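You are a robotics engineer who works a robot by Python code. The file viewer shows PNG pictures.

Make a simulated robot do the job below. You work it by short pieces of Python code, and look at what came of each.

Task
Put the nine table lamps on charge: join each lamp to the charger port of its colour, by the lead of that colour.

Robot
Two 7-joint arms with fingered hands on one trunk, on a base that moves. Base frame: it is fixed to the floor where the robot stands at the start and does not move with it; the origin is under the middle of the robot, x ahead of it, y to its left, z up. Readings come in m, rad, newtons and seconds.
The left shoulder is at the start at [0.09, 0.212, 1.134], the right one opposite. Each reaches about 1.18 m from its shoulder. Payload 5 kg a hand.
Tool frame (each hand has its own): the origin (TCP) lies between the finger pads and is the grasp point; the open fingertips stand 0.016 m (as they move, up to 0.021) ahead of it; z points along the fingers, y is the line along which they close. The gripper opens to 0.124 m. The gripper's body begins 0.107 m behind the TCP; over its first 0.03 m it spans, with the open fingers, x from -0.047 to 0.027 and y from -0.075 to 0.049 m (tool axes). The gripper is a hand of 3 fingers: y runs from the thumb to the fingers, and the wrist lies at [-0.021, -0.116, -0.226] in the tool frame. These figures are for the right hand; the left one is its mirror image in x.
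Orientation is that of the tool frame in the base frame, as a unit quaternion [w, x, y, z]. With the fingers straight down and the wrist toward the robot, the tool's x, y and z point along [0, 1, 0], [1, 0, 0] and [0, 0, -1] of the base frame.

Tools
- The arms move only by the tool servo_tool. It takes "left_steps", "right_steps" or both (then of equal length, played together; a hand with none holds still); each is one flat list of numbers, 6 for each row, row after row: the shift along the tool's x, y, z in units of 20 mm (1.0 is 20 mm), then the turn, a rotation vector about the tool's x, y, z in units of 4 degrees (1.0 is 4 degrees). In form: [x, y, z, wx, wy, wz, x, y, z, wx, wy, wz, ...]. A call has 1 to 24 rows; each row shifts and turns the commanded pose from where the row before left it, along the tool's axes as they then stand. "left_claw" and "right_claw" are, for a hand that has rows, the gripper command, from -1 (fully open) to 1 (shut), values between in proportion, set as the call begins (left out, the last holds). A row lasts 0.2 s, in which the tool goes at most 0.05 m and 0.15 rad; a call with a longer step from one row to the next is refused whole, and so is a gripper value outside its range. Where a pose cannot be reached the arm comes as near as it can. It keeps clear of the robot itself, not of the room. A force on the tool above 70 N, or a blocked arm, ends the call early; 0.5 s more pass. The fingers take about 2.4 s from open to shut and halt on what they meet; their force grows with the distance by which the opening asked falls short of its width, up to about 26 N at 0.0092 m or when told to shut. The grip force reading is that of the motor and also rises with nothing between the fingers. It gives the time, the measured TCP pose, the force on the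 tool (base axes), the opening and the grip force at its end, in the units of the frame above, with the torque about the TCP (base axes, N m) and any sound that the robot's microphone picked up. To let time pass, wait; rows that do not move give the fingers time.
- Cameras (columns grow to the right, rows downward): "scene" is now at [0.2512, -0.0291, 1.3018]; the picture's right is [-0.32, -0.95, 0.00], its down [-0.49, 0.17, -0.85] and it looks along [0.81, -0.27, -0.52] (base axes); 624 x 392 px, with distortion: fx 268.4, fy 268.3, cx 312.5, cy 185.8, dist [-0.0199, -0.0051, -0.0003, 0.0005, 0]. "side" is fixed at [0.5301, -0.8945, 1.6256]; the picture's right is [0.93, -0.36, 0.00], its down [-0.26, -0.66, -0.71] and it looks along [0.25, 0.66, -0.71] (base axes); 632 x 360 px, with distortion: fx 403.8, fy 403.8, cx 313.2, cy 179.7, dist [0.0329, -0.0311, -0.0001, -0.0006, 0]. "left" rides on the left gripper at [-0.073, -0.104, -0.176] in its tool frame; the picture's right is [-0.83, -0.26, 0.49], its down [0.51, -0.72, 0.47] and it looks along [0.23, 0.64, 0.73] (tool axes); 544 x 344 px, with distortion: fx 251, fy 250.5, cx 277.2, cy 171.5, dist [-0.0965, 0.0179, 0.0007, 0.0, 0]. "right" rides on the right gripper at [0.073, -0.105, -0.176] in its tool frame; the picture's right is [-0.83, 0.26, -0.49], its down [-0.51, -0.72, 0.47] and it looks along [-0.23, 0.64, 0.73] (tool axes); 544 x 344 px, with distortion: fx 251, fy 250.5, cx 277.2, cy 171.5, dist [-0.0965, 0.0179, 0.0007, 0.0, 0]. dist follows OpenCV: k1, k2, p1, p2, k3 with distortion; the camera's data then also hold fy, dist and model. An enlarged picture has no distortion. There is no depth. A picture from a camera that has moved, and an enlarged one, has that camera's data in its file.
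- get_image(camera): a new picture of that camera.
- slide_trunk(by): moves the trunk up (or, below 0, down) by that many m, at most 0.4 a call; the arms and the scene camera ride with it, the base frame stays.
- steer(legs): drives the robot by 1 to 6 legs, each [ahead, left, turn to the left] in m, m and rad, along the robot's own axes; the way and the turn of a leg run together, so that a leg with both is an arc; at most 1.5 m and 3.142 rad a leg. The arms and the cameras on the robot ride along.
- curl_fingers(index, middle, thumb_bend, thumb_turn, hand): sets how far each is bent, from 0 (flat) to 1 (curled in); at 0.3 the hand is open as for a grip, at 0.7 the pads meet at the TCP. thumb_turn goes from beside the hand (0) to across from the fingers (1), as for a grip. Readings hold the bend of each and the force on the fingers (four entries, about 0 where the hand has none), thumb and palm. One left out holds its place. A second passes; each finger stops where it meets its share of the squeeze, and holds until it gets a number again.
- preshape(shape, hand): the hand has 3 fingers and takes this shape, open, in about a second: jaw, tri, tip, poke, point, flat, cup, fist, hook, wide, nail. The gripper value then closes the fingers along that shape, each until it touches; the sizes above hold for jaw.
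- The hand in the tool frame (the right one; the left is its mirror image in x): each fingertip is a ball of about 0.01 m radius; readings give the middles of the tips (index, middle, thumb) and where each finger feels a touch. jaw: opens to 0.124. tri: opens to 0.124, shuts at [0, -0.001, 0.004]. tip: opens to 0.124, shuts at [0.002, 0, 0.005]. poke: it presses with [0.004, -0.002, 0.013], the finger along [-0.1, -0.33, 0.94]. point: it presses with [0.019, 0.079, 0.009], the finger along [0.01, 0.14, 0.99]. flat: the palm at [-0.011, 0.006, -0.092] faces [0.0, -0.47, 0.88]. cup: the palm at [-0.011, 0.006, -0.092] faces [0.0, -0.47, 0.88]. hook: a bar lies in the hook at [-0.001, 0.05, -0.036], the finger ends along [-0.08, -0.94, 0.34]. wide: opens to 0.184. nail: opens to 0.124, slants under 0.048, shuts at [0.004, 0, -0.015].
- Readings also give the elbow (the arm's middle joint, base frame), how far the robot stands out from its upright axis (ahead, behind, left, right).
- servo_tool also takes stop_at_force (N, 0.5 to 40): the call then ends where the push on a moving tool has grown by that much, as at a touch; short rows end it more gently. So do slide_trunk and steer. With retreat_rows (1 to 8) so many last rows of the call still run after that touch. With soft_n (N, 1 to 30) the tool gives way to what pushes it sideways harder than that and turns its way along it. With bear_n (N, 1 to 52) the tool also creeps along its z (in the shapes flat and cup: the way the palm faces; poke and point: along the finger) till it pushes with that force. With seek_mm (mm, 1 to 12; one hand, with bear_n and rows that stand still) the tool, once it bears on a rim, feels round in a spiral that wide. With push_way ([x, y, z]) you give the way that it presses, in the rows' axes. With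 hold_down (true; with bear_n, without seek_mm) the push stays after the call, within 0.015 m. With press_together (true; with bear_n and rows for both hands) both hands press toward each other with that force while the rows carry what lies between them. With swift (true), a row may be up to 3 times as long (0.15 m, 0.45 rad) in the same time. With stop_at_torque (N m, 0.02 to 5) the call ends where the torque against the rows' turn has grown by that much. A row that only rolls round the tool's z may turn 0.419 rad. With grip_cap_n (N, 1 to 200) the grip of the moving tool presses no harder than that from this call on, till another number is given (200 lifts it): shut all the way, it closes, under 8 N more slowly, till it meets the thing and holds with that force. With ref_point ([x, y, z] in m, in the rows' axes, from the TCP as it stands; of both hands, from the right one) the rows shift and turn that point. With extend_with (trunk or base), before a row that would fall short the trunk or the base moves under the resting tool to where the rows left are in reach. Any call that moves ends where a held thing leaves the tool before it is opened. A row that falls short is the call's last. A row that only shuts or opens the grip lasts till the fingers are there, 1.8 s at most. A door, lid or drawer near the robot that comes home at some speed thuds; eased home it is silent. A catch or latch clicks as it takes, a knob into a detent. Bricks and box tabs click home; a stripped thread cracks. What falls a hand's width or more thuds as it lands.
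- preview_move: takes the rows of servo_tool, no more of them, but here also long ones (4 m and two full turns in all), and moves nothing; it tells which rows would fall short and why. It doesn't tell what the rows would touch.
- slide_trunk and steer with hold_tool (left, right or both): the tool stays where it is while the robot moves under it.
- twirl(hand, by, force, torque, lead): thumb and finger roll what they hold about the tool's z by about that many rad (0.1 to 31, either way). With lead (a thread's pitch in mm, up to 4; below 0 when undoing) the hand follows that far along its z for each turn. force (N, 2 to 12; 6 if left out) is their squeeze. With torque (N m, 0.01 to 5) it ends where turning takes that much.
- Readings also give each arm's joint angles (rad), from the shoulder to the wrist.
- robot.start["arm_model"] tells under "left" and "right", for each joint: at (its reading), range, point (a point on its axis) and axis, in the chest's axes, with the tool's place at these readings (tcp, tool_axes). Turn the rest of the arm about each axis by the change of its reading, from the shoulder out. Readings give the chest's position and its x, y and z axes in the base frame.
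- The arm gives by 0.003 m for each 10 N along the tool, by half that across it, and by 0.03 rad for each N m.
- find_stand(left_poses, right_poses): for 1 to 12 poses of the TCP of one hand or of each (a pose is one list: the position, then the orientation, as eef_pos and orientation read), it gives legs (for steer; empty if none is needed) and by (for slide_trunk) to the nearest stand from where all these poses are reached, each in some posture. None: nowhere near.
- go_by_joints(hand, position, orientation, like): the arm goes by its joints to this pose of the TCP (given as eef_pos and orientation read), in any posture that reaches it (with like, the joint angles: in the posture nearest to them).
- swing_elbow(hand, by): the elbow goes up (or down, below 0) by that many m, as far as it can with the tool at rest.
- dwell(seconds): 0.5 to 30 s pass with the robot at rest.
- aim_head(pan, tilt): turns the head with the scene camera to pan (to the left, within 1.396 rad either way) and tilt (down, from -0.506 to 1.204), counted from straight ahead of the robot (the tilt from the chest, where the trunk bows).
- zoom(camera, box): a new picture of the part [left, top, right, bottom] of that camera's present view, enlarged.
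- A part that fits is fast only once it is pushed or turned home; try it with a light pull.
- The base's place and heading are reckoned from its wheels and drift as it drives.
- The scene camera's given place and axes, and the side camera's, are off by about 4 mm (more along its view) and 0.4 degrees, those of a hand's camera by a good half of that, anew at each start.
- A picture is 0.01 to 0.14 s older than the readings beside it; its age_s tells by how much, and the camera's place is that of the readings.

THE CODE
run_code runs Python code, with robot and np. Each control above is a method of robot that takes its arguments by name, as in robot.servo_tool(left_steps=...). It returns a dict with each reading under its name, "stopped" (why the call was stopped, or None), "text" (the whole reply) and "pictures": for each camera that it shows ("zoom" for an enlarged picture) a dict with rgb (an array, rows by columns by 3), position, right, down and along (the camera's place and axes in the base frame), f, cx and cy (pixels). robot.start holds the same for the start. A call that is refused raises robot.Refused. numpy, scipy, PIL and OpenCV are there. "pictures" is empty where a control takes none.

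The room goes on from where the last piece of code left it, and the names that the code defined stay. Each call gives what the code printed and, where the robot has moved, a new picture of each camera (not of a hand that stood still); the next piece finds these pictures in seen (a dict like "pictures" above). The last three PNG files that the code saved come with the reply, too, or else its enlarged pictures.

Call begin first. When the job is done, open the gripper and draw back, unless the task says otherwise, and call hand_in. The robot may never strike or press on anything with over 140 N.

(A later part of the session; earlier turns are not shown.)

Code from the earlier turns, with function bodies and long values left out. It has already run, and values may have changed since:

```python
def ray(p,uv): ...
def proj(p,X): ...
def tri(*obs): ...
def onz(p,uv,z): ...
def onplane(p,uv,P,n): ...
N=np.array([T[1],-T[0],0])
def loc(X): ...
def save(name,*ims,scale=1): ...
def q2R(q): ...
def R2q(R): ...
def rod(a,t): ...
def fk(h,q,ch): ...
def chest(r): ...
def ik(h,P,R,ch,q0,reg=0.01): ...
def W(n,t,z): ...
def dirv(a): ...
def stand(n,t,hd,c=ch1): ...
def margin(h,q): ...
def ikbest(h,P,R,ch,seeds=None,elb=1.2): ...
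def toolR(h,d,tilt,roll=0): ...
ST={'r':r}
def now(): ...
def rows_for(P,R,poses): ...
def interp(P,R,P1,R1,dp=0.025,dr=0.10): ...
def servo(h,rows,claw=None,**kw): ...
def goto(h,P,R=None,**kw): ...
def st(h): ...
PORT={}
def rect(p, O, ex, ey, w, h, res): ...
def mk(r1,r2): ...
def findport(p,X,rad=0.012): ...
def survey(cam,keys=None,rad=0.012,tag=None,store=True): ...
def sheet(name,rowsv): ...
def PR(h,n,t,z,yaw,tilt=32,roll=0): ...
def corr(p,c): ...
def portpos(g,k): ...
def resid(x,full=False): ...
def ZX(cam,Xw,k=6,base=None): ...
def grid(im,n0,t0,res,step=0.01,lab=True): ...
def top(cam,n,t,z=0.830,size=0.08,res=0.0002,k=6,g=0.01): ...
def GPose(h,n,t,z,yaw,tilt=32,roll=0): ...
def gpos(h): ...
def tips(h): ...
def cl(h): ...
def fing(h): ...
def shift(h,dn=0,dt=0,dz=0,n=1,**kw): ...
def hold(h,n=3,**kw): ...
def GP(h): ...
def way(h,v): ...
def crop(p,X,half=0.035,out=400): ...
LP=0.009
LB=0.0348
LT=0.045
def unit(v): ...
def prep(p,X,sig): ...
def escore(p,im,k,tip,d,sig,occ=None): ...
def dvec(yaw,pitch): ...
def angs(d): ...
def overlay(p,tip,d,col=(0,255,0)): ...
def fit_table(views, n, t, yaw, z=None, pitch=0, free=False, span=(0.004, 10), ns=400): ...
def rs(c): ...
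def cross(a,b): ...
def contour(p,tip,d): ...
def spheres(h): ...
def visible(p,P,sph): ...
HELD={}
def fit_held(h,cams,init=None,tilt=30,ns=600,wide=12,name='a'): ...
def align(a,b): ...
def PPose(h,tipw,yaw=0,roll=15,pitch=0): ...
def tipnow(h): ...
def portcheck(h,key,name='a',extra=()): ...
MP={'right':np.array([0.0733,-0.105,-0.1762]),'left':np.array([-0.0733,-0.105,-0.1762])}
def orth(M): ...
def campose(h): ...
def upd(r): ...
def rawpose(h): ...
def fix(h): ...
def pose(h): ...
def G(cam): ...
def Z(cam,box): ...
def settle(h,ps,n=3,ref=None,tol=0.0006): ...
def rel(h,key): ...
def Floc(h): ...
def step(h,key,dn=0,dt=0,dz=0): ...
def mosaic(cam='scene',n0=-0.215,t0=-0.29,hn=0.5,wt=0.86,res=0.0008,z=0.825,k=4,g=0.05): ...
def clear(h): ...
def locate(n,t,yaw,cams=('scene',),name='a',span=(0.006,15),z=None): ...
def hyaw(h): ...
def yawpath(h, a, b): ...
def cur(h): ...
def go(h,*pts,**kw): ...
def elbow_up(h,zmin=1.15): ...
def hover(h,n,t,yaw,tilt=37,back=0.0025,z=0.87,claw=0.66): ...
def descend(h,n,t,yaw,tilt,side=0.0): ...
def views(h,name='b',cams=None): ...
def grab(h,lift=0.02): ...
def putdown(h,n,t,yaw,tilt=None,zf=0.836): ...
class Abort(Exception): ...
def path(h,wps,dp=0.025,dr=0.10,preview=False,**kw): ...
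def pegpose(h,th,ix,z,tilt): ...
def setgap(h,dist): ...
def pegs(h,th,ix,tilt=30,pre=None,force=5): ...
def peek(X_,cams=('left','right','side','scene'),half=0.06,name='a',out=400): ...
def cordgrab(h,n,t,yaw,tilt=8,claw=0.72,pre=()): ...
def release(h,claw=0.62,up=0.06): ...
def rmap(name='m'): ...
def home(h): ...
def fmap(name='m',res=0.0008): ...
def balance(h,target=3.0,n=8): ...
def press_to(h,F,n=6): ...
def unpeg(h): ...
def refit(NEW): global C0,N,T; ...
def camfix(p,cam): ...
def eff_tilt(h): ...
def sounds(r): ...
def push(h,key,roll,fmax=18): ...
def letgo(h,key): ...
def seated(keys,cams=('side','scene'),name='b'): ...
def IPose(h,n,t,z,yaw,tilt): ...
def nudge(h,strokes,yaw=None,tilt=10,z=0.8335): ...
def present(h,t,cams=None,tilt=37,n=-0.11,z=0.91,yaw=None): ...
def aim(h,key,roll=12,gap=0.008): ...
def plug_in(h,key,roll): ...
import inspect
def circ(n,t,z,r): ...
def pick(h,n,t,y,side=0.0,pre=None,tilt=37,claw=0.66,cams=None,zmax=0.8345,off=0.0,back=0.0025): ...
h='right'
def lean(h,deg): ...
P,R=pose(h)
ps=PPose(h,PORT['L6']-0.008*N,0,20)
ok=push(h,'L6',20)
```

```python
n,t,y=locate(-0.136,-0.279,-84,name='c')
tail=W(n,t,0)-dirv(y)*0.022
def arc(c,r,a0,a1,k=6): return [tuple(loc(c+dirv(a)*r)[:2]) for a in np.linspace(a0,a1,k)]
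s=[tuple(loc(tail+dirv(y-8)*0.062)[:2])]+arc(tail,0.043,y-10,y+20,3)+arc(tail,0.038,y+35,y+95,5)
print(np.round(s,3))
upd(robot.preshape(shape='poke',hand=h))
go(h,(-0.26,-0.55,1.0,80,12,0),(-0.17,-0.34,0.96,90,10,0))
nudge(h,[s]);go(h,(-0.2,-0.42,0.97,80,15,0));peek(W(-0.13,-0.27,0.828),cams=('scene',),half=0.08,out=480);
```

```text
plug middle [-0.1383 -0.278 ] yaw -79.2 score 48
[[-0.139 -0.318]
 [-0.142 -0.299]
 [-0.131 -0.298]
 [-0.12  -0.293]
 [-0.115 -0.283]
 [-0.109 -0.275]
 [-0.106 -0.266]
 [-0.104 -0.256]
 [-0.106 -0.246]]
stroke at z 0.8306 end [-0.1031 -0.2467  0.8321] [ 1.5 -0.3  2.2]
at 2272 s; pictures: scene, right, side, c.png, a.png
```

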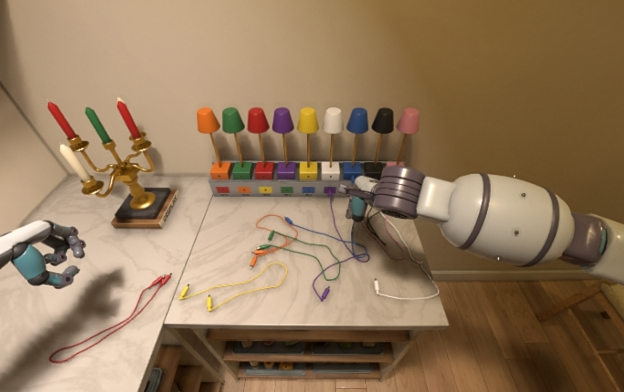

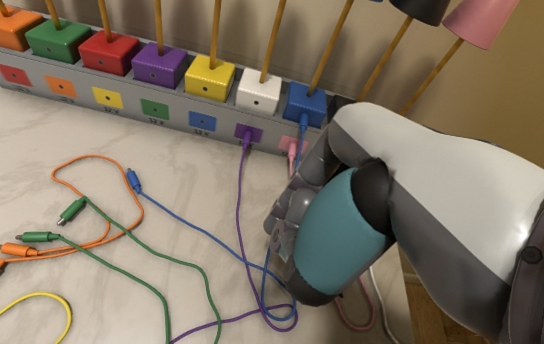

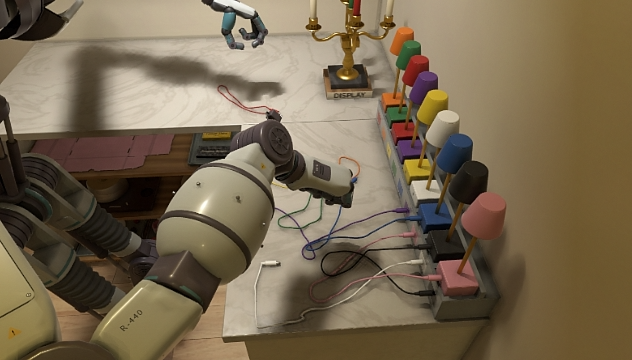

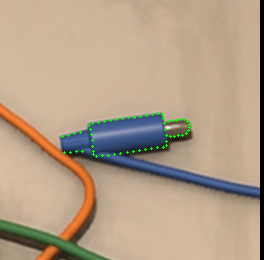

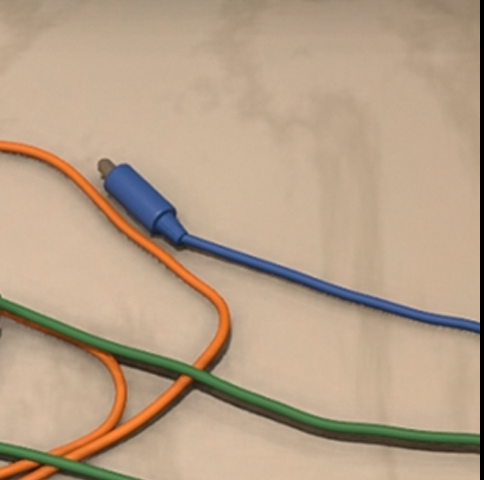

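```python
exec(inspect.getsource(descend).replace('int(side/0.003)','int(abs(side)/0.003)'))
ok=pick(h,-0.112,-0.237,39,side=-0.02,pre=[(-0.17,-0.32,0.96,55,30,0)],tilt=37);print(ok)
```

```text
plug middle [-0.1128 -0.2356] yaw 42.8 score 49
right tcp [-0.1095 -0.2351  0.8579] q [ 1.32  0.38 -1.64  1.72  0.18 -1.44  2.6 ] elb [-0.4  -0.68  1.12] F [-0.4, 0.0, 0.3] open 0.0218 ff 0.1 chest z 1.3493
{'table': 0.118, 'lamps': 0.195, 'candles': 0.313, 'shelf': 0.756}
STOPPED stopped in row 9 (right hand): the force on the tool changed by as much as was asked; the commanded pose now lies on the row's line, as far along as t
down at [-0.1007 -0.2514  0.8302]
tips [0.0049, 0.0214, -0.015] [0.0035, -0.0216, -0.0162] ff [0.1, 0.0, 0.0, 0.1, 1.4, 0.1] touch [None, None, [-0.0031, -0.023, -0.0059]] open 0.0217 grip 0.0 F [-0.11, -0.92, 2.08]
tips [0.0062, 0.0098, -0.0136] [0.0036, -0.015, -0.0159] ff [10.6, 0.1, 0.1, 0.0, 10.5, 0.0] touch [[0.002, 0.0041, -0.008], None, [0.0027, -0.0078, -0.0086]] open 0.0024 grip 11.8 F [-0.36, -0.19, 0.03]
True
at 2294 s; pictures: scene, right, side, a.png, b.png
```

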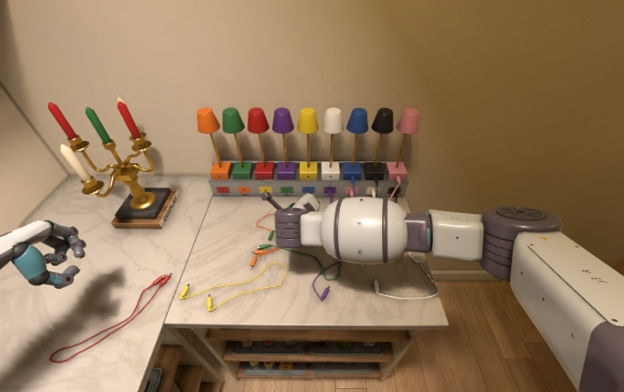

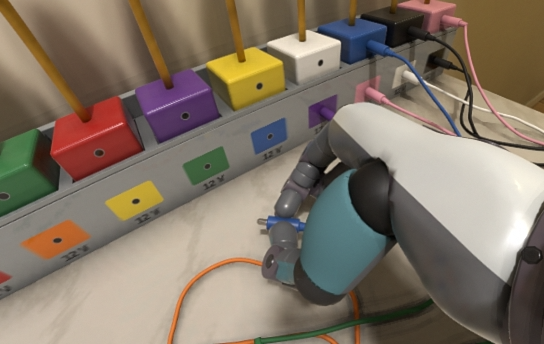

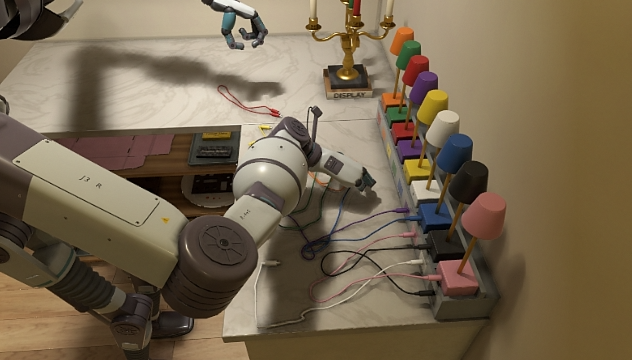

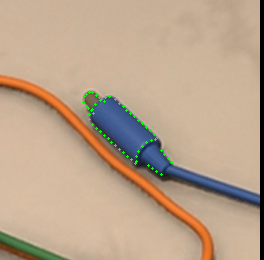

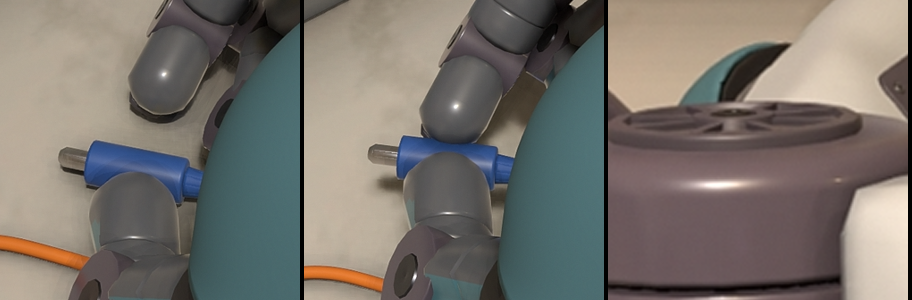

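```python
print(LP,LB,LT)
present(h,float(loc(PORT['C4'])[1]),tilt=37,n=-0.11,z=0.91,cams=[h,'side'])
```

```text
0.009 0.0348 0.045
held: along 22.9 mm, off 0.3 0.4 mm, yaw -4.7, droop -0.0 deg; tip [-0.0864 -0.2912  0.9078] [14.1  5.1] 74.5
eff tilt 32.0
at 2298 s; pictures: scene, right, side, c.png
```

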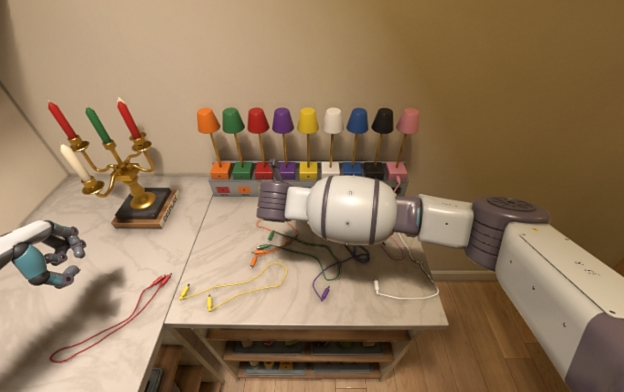

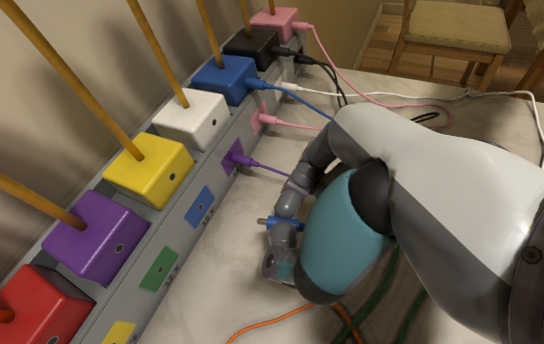

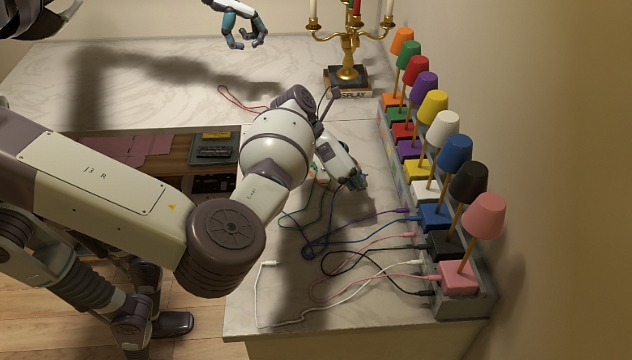

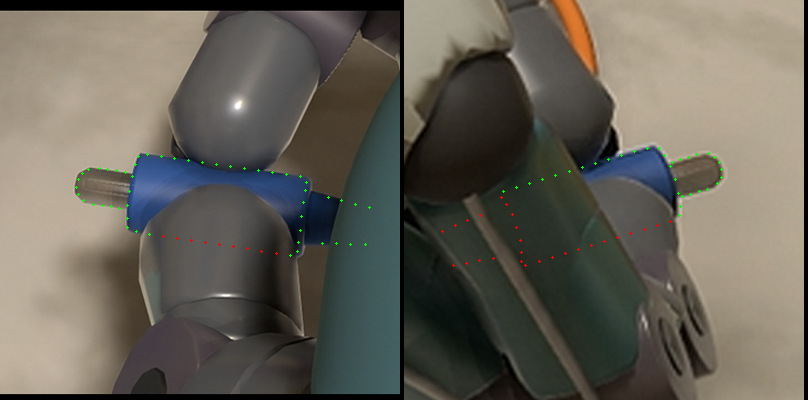

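```python
ok=plug_in(h,'C4',14)
if ok: seated(['C4','C5']);fmap()
```

```text
held: along 23.0 mm, off 0.0 -0.2 mm, yaw -8.6, droop -6.2 deg; tip [-0.0062 -0.2981  0.8624] [2.2 6.7] 37.4
seen shift in hand (mm) [ 0.5 -0.1  0.2]
tilt 32.0 cam [-0.0475 -0.2406  1.0581] rel [-7.4  0.   0.1]
right tcp [-0.0257 -0.2987  0.8493] q [ 1.28  0.21 -1.36  1.31  0.45 -1.74  2.93] elb [-0.39 -0.59  1.1 ] F [-0.1, 0.6, 0.5] open 0.0022 ff 11.8 chest z 1.3482
{'table': 0.139, 'lamps': 0.028, 'candles': 0.278, 'shelf': 0.726}
[-2.6  0.4  0.5] F[-0.3 -0.1 -0.5] 
[-1.   0.6  0.8] F[-0.3 -0.  -0.1] 
[0.6 0.  0.7] F[ 0.3 -0.3 -0.1] 
[ 2.4 -0.1  0.8] F[-0.4 -0.1 -0.6] 
[ 4.  -0.1  1.5] F[-1.5 -0.7 -1. ] 
[ 4.9 -0.3  1.1] F[-1.4 -0.4 -0.8] 
[5.7 0.4 0.2] F[-2.9  0.2 -1.4] 
[6.  0.5 0.1] F[-5.6  0.3 -0.9] 
[6.1 0.7 0.3] F[-7.1 -0.1 -1.5] 
[6.5 0.7 0.2] F[-8.3 -0.3 -1.2] 
[ 8.4  0.4 -0.3] F[-9.3  0.6 -1.3] 
[9.6 0.5 0. ] F[-5.9  0.5 -0.2] 
[11.9  0.4 -0.2] F[-6.8 -0.3 -1.4] heard: snap
[11.9  0.4 -0.2] F[-6.8 -0.4 -0.7] 
[11.9  0.4 -0.2] F[-6.  -0.1 -0.8] 
[11.8  0.3 -0.3] F[-3.6  0.2 -0.5] 
[11.4  0.4 -0.5] F[-1.8  0.  -0.7] 
[11.6  0.5 -0.6] F[-0.1  0.6 -1.6] 
[10.5  1.   0.1] F[ 1.4  0.9 -1.7] 
held a pull of 1.4 N
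[10.6  0.9 -0.2] F[ 0.6  0.2 -0.6] 
let go []
at 2344 s; pictures: scene, right, side, a.png, b.png, m.png
```

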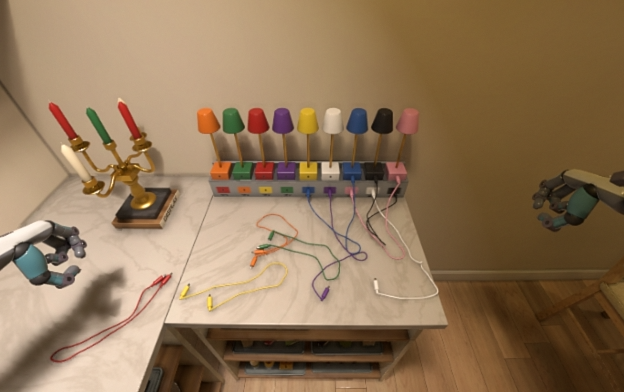

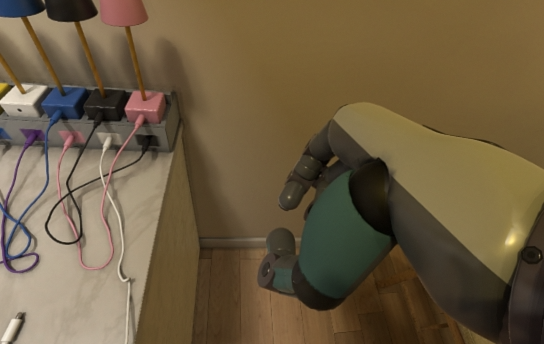

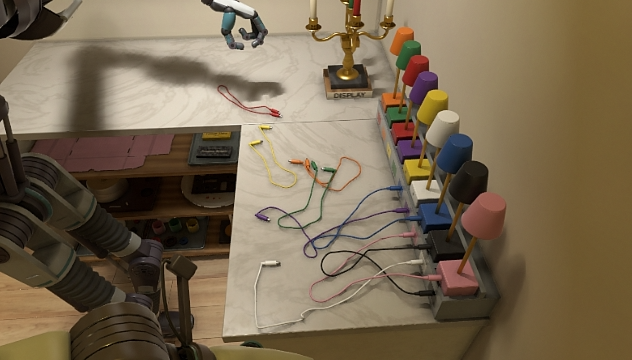

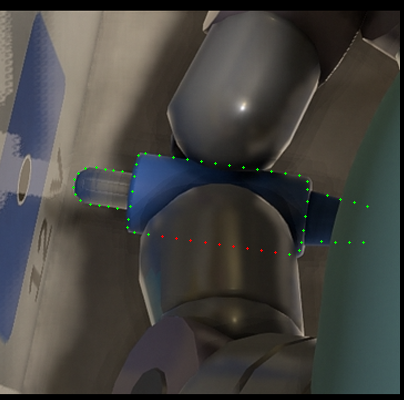

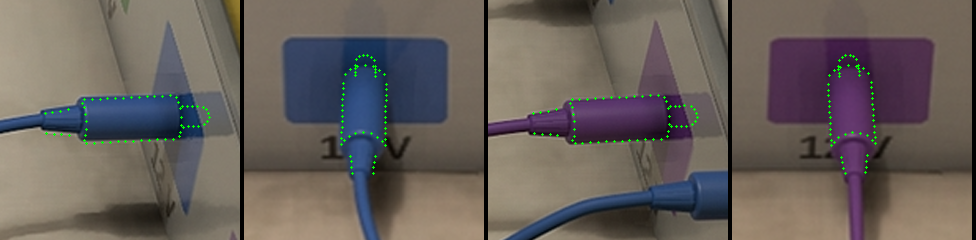

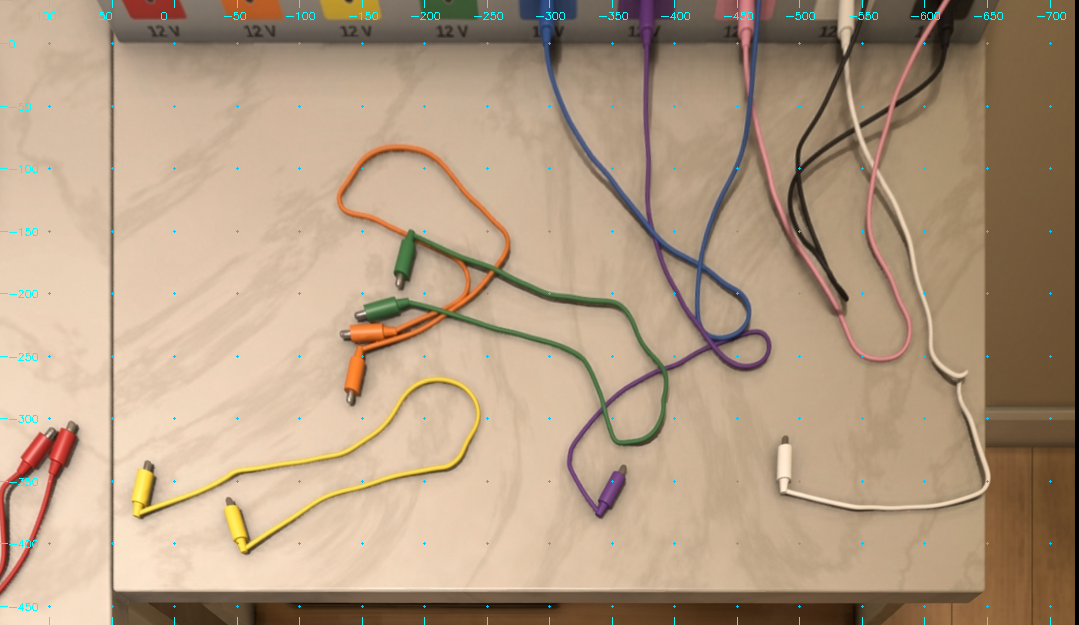

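```python
c=cur(h)
w=yawpath(h,c,(-0.28,-0.6,1.0,50,25,0))+yawpath(h,np.array((-0.28,-0.6,1.0,50,25,0.)),(-0.30,-0.49,0.93,10,39,0))+yawpath(h,np.array((-0.30,-0.49,0.93,10,39,0.)),(-0.337,-0.488,0.87,0,39,0))+[GPose(h,-0.337,-0.488,0.83,0,39)]
print(path(h,w,preview=True)[:700])
```

```text
every row is in reach
right fingertips at the last pose, as now bent (base frame): [[0.626, -0.398, 0.83], [0.595, -0.362, 0.852], [0.636, -0.358, 0.831]]
at 2344 s; pictures: scene, side
```

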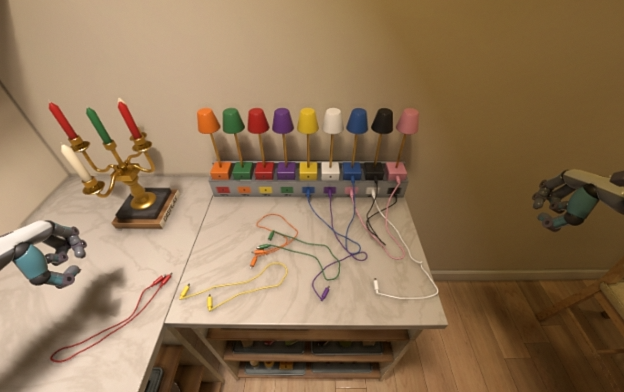

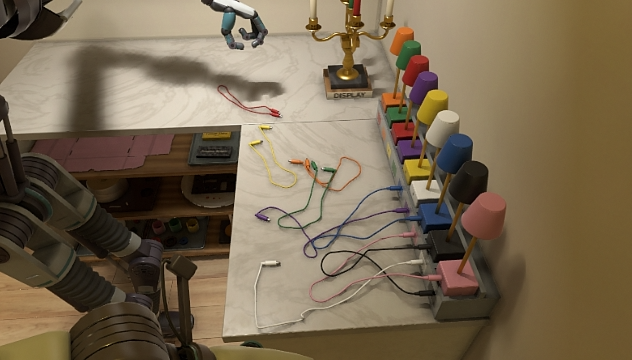

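```python
def hover(h,n,t,yaw,tilt=37,back=0.0025,z=0.87,claw=0.66):
    if ST['r'][h+'_shape']!='nail': upd(robot.preshape(shape='nail',hand=h))
    n,t,_=loc(W(n,t,0)-dirv(yaw)*back)
    c=cur(h);zz=max(0.93,z)
    pre=[(c[0],c[1],zz)] if c[2]<zz-0.01 else []
    r=go(h,*pre,(float(np.clip(n,-0.30,-0.09)),t,zz,yaw,tilt,0),claw=claw)
    elbow_up(h);go(h,(n,t,z,yaw,tilt,0),dp=0.015);st(h);print(cl(h));return n,t,yaw,tilt
ok=pick(h,-0.336,-0.488,0,pre=[(-0.28,-0.6,1.0,50,25,0)],tilt=39,back=0.003);print(ok)
```

```text
plug middle [-0.338  -0.4868] yaw -1.6 score 44
right tcp [-0.3334 -0.4876  0.856 ] q [ 0.14  0.22 -0.56  2.2  -0.8  -1.81  2.16] elb [-0.83 -0.61  0.87] F [-0.2, 0.5, -0.6] open 0.0203 ff 0.0 chest z 1.3493
{'table': -0.02, 'lamps': 0.365, 'candles': 0.546, 'shelf': 0.87}
STOPPED stopped in row 15 (right hand): the force on the tool changed by as much as was asked; the commanded pose now lies on the row's line, as far along as 
down at [-0.3427 -0.4876  0.8316]
tips [0.0054, 0.0207, -0.0142] [0.0031, -0.0206, -0.016] ff [0.0, 0.1, 0.0, 0.0, 2.3, 0.0] touch [None, None, [-0.0025, -0.0237, -0.0067]] open 0.0216 grip 0.0 F [0.66, 0.49, 2.39]
tips [0.0066, 0.0092, -0.0141] [0.0029, -0.0149, -0.0165] ff [9.8, 0.0, 0.0, 0.1, 9.6, 0.0] touch [[0.003, 0.003, -0.0092], None, [0.0027, -0.0079, -0.0094]] open 0.0021 grip 11.8 F [0.28, 0.33, -0.16]
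True
at 2370 s; pictures: scene, right, side, a.png, b.png
```

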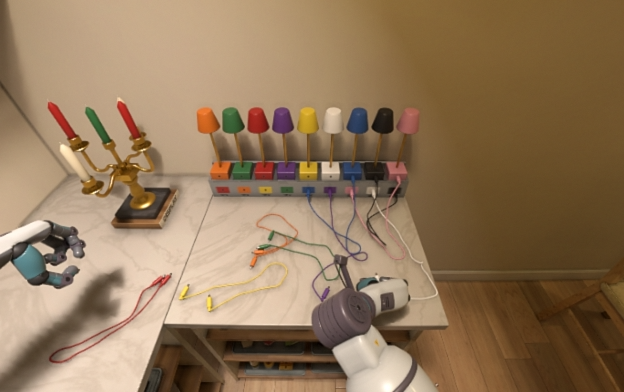

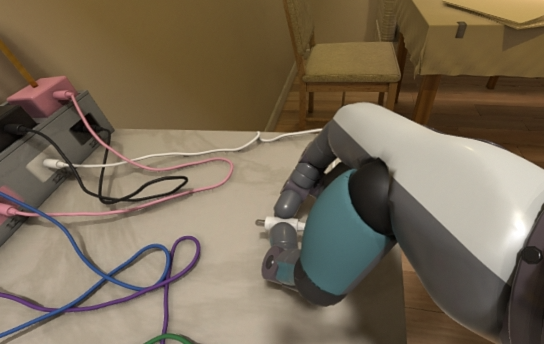

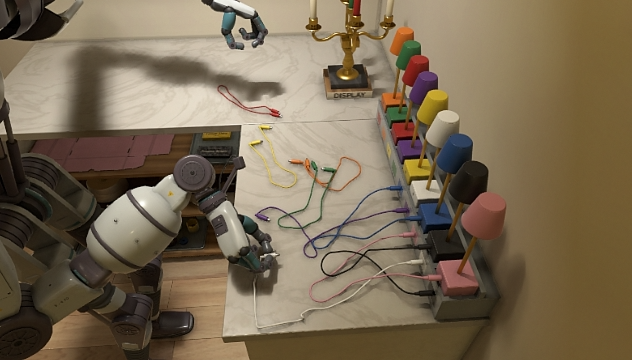

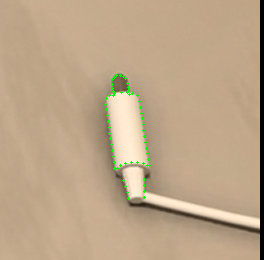

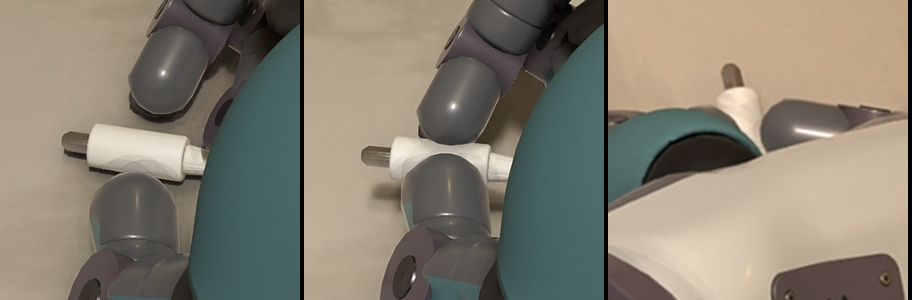

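```python
go(h,(-0.31,-0.49,0.91,15,39,0),(-0.27,-0.49,0.98,35,39,0),dp=0.01,dr=0.06);st(h)
r=robot.swing_elbow(hand=h,by=float(1.15-ST['r']['right_elbow'][2]));upd(r);print(r['stopped']);st(h);print(cl(h))
```

```text
right tcp [-0.2633 -0.4886  0.965 ] q [ 0.3   0.49 -0.41  2.39 -0.17 -1.57  1.74] elb [-0.75 -0.75  0.92] F [-0.3, -0.3, -0.7] open 0.001 ff 12.3 chest z 1.3475
None
right tcp [-0.2636 -0.4886  0.9649] q [ 1.08  1.   -1.37  2.38  0.09 -1.6   2.54] elb [-0.58 -0.91  1.15] F [0.4, 0.2, -0.1] open 0.0008 ff 11.7 chest z 1.3494
{'table': 0.22, 'lamps': 0.349, 'candles': 0.598, 'shelf': 0.93}
at 2376 s; pictures: scene, right, side
```

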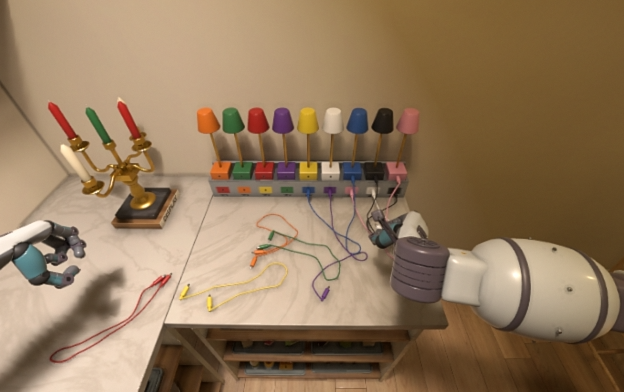

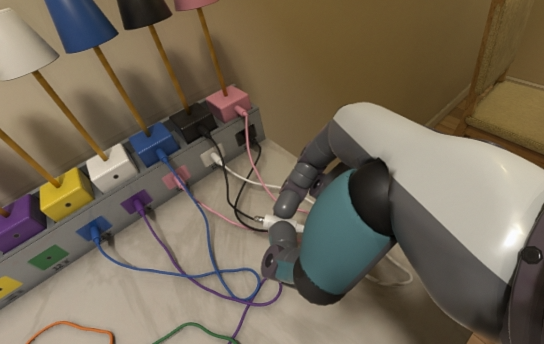

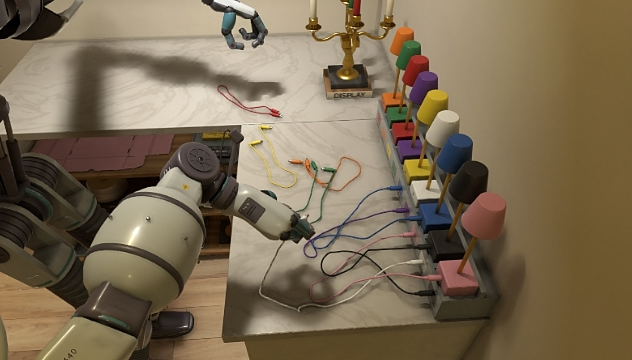

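```python
go(h,(-0.24,-0.46,1.07,35,39,0),(-0.15,-0.385,1.04,25,39,0),dp=0.008,dr=0.06,stop_at_force=3)
present(h,float(loc(PORT['L5'])[1]),tilt=39,n=-0.11,z=0.945,cams=[h,'side']);print(Floc(h))
peek(W(-0.18,-0.5,0.87),cams=('scene','side'),half=0.18,out=500);
```

```text
held: along 26.0 mm, off 0.0 -0.1 mm, yaw -1.1, droop -8.0 deg; tip [-0.0826 -0.3675  0.9441] [ 9.3 13. ] 70.6
eff tilt 26.0
[0.1 0.2 0. ]
at 2390 s; pictures: scene, right, side, c.png, a.png
```

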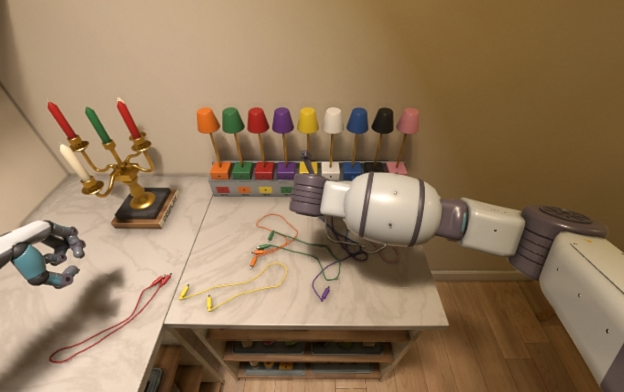

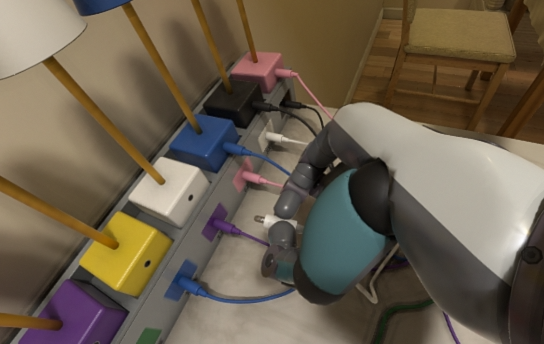

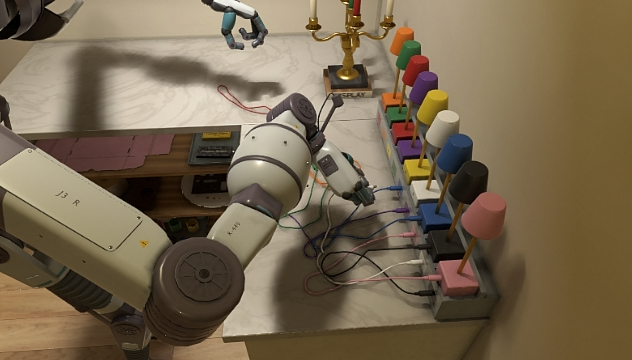

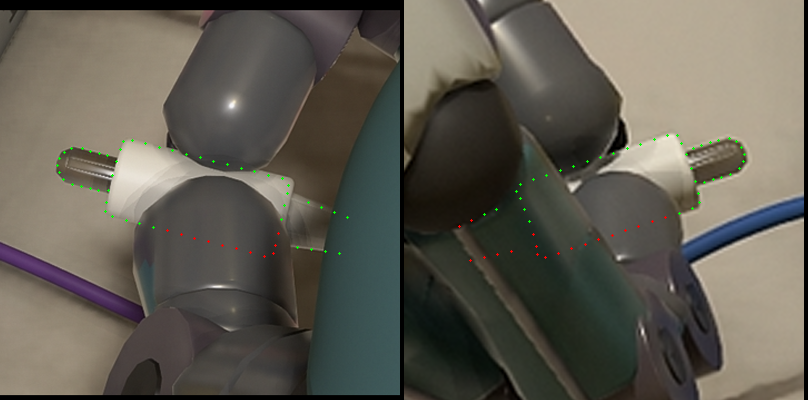

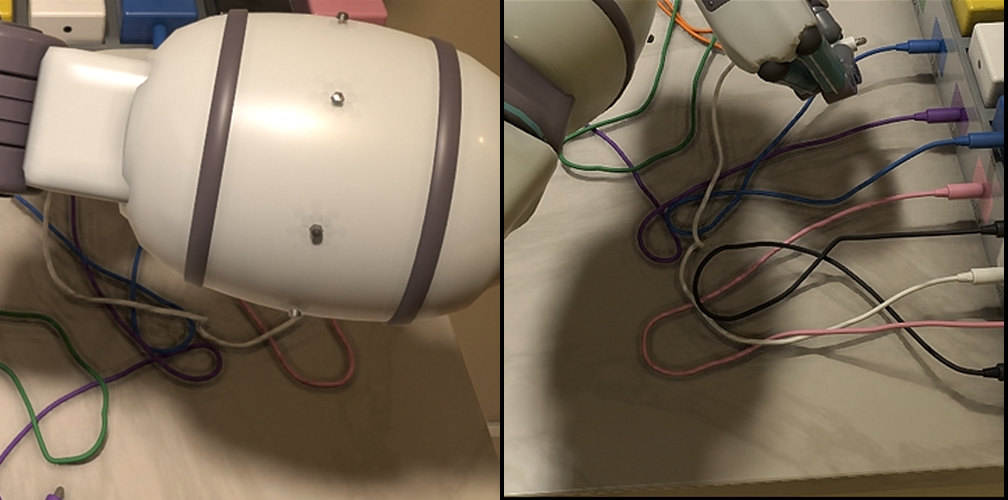

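```python
ok=aim(h,'L5',20);print(ok)
P,R=pose(h);peek(P+R@MP[h],cams=('side','scene'),half=0.09,name='b',out=400);
```

```text
held: along 26.4 mm, off 0.3 -0.1 mm, yaw -4.4, droop -7.9 deg; tip [-0.0001 -0.3741  0.9212] [0.  8.2] 36.7
seen shift in hand (mm) [1.  0.2 0.1]
tilt 26.0 cam [-0.0319 -0.3394  1.1221] rel [-7.5  0.4 -1. ]
right tcp [-0.0236 -0.3733  0.9071] q [ 1.34  0.41 -1.3   1.49  0.64 -1.69  2.8 ] elb [-0.4  -0.69  1.14] F [0.0, 0.2, -0.5] open 0.0006 ff 11.6 chest z 1.3491
{'table': 0.209, 'lamps': 0.012, 'candles': 0.383, 'shelf': 0.788}
True
at 2396 s; pictures: scene, right, side, a.png, b.png
```

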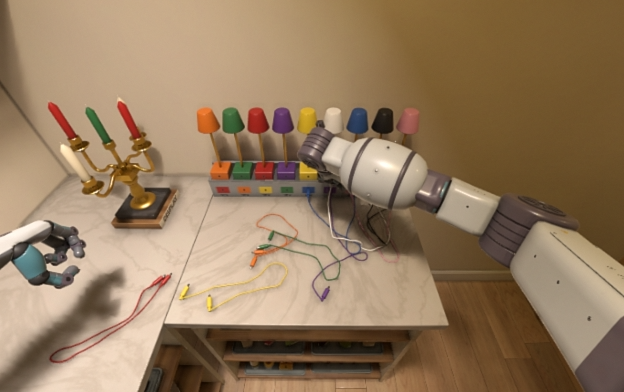

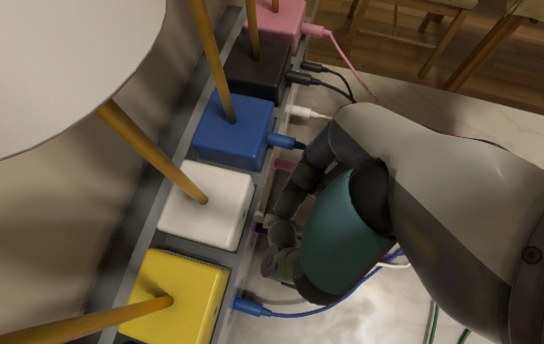

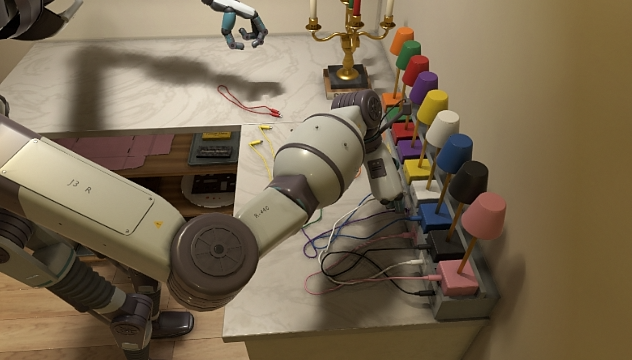

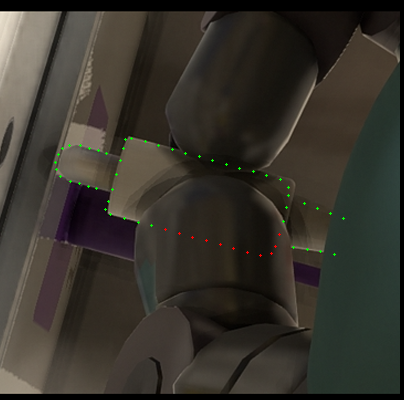

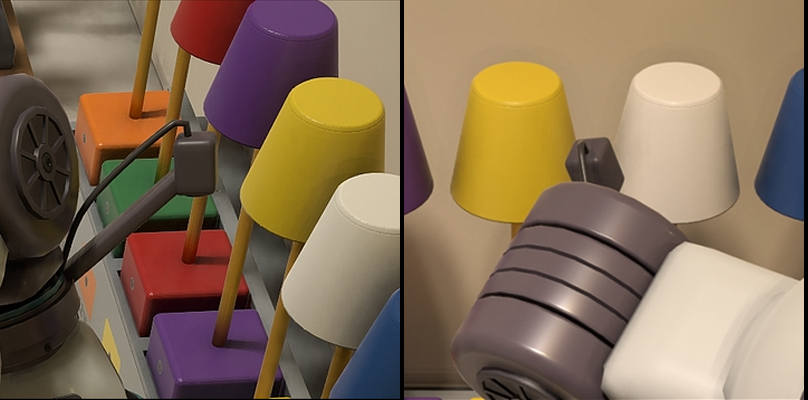

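```python
ok=push(h,'L5',20)
if ok: letgo(h,'L5');home(h);seated(['L5','L6']);fmap()
```

```text
[-2.2  1.1 -0.7] F[-0.   0.   0.1] 
[-1.   0.5  0.1] F[-0.1  0.1 -0.3] 
[ 0.1 -1.5 -0.4] F[-0.1 -0.  -0.5] 
[ 1.8 -0.2 -0.3] F[-0.3 -0.4 -0.6] 
[ 3.4 -0.1  0.1] F[-1.  -0.6 -0.3] 
[ 5.6 -0.4  0.7] F[-1.8 -0.  -0.3] 
[ 6.   0.3 -0.3] F[-2.5  0.3 -0. ] 
[ 7.4  0.1 -0.7] F[-4.   0.4  0.4] 
[ 7.4  0.  -0.8] F[-2.5  0.7  0.7] 
[ 7.9 -0.2 -0.9] F[-6.8  0.1  0.7] 
[ 7.9  0.5 -0.4] F[-7.  -0.9 -0.3] 
[10.  -0.1 -0.9] F[-6.2 -0.7 -0.3] 
[10.9  0.7 -0.7] F[-5.8 -0.8 -0.6] heard: snap
[11.8  0.  -1.4] F[-6.2 -0.9 -0.3] 
[11.8  0.1 -1.4] F[-3.1 -0.7  0.1] 
[11.5  0.  -1.3] F[-1.5 -0.7 -0.6] 
[11.1  0.7 -0.5] F[1.3 0.4 0.2] 
held a pull of 1.3 N
[11.1  0.7 -0.6] F[0.8 0.1 0.4] 
let go []
at 2431 s; pictures: scene, right, side, b.png, m.png
```

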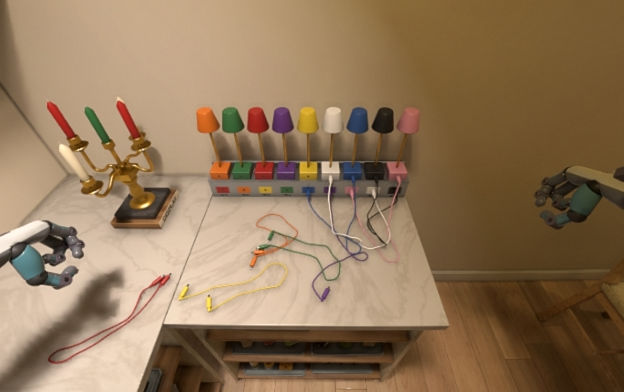

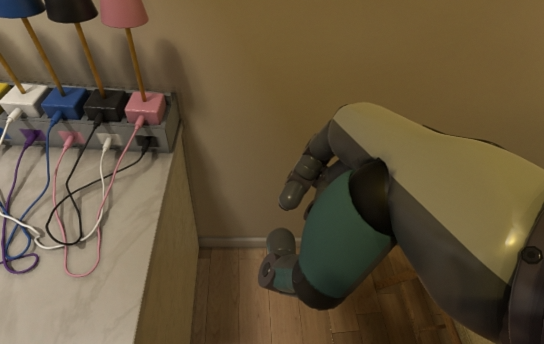

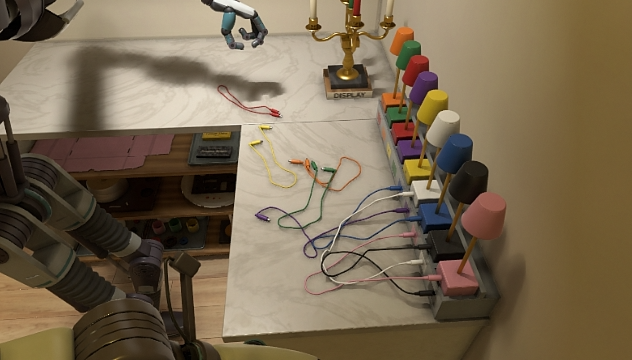

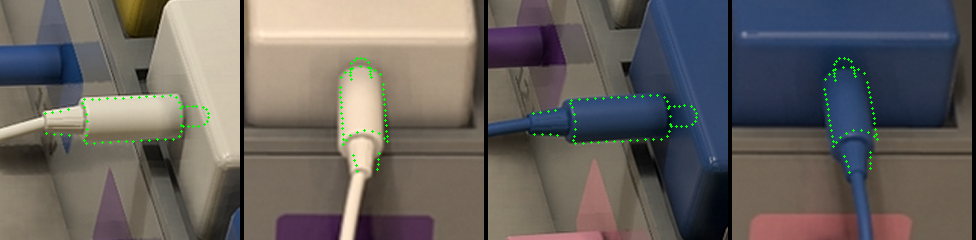

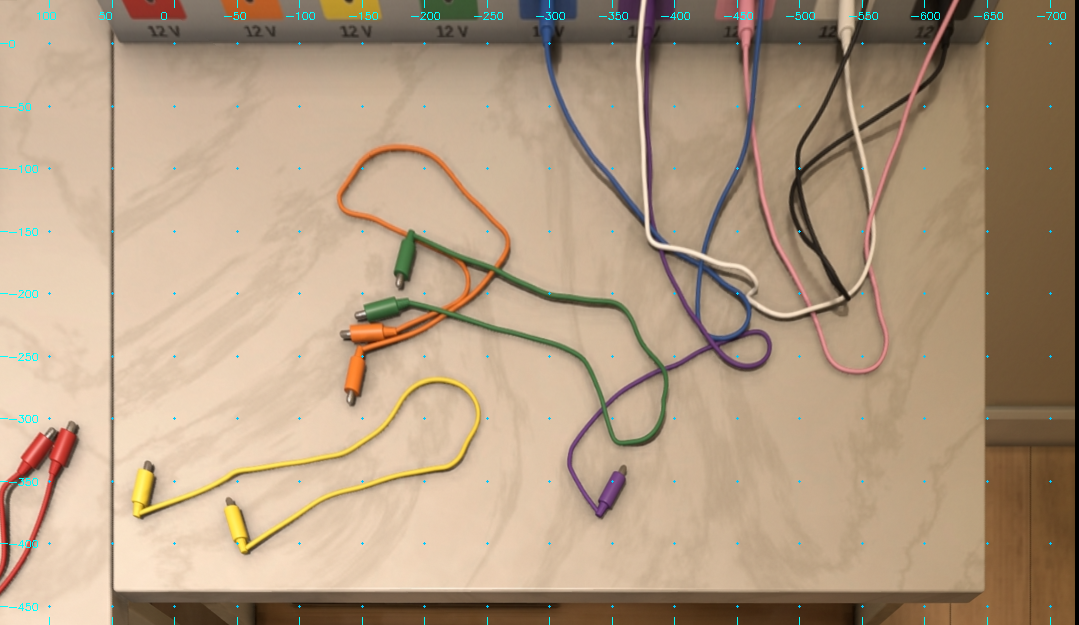

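```python
cordgrab(h,-0.237,-0.3715,35,tilt=5,pre=[(-0.28,-0.58,1.0,60,10,0)])
go(h,(-0.26,-0.39,0.92,45),(-0.30,-0.46,0.93,55),dp=0.006,dr=0.05,stop_at_force=3);hold(h,2);print(Floc(h))
peek(W(-0.22,-0.28,0.84),cams=('right','left','scene'),half=0.14,out=420,name='b');
```

```text
STOPPED stopped in row 17 (right hand): the force on the tool changed by as much as was asked; the commanded pose now lies on the row's line, as far along as 
down at [-0.2384 -0.3732  0.8291]
tips [0.0053, 0.0192, -0.0143] [0.0038, -0.0199, -0.0169] ff [1.8, 0.1, 0.0, 0.1, 0.1, 0.0] touch [[0.0089, 0.0149, -0.004], None, None] open 0.0179 grip 0.0 F [-0.13, -0.48, 1.92]
[ 0.1  0.1 -0.1]
at 2458 s; pictures: scene, right, side, a.png, b.png
```

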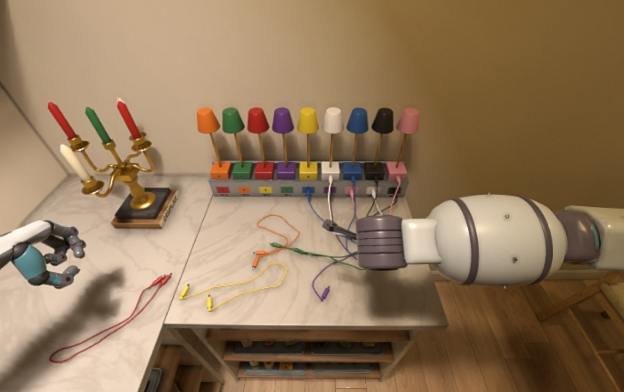

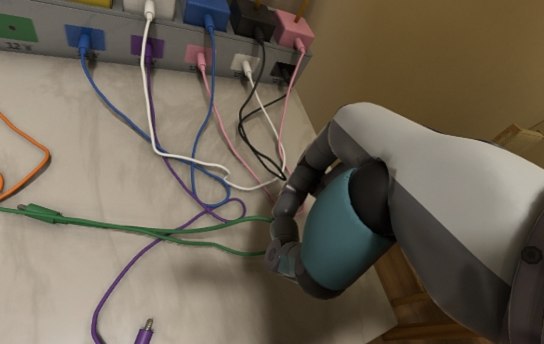

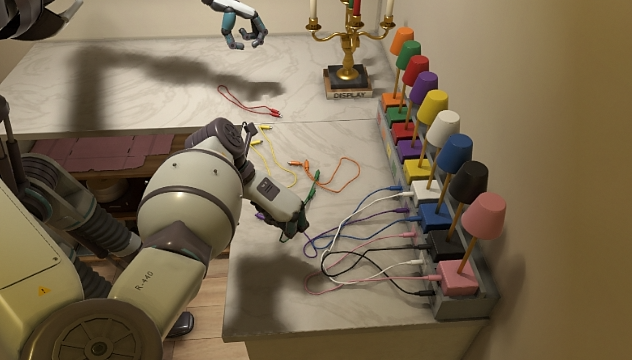

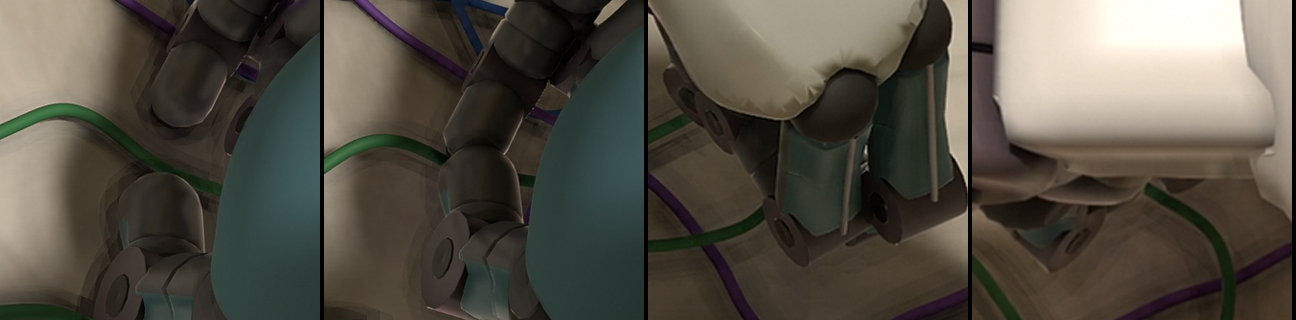

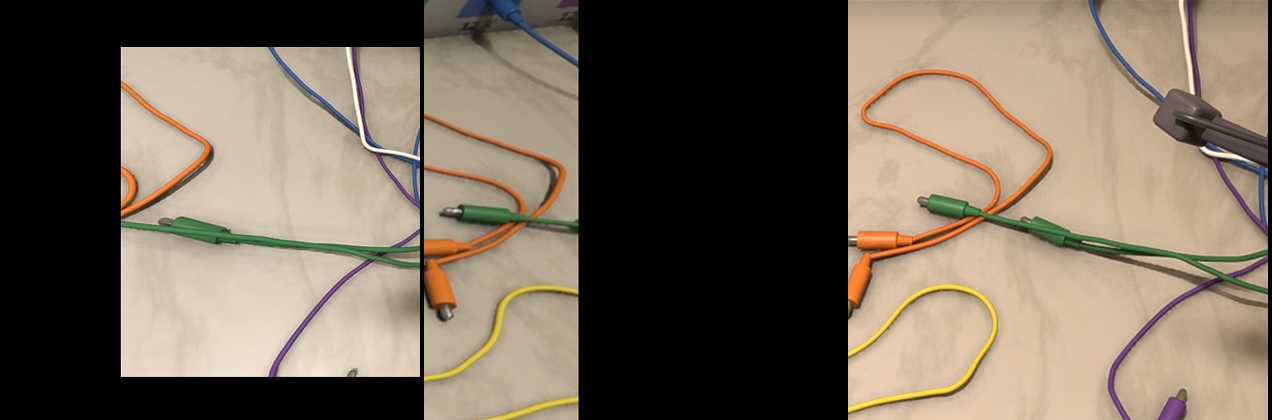

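```python
go(h,(-0.31,-0.53,0.90,55),(-0.31,-0.555,0.845,55),dp=0.006,dr=0.05,stop_at_force=3);hold(h,1)
release(h);go(h,(-0.29,-0.62,0.97,65,15,0));home(h);fmap();st(h)
```

```text
right tcp [-0.29   -0.8179  1.0625] q [ 1.62  1.75 -1.54  2.14  1.18 -0.73  1.04] elb [-0.84 -1.01  1.35] F [-0.5, -0.5, 0.3] open 0.0229 ff 0.0 chest z 1.343
at 2472 s; pictures: scene, right, side, m.png
```

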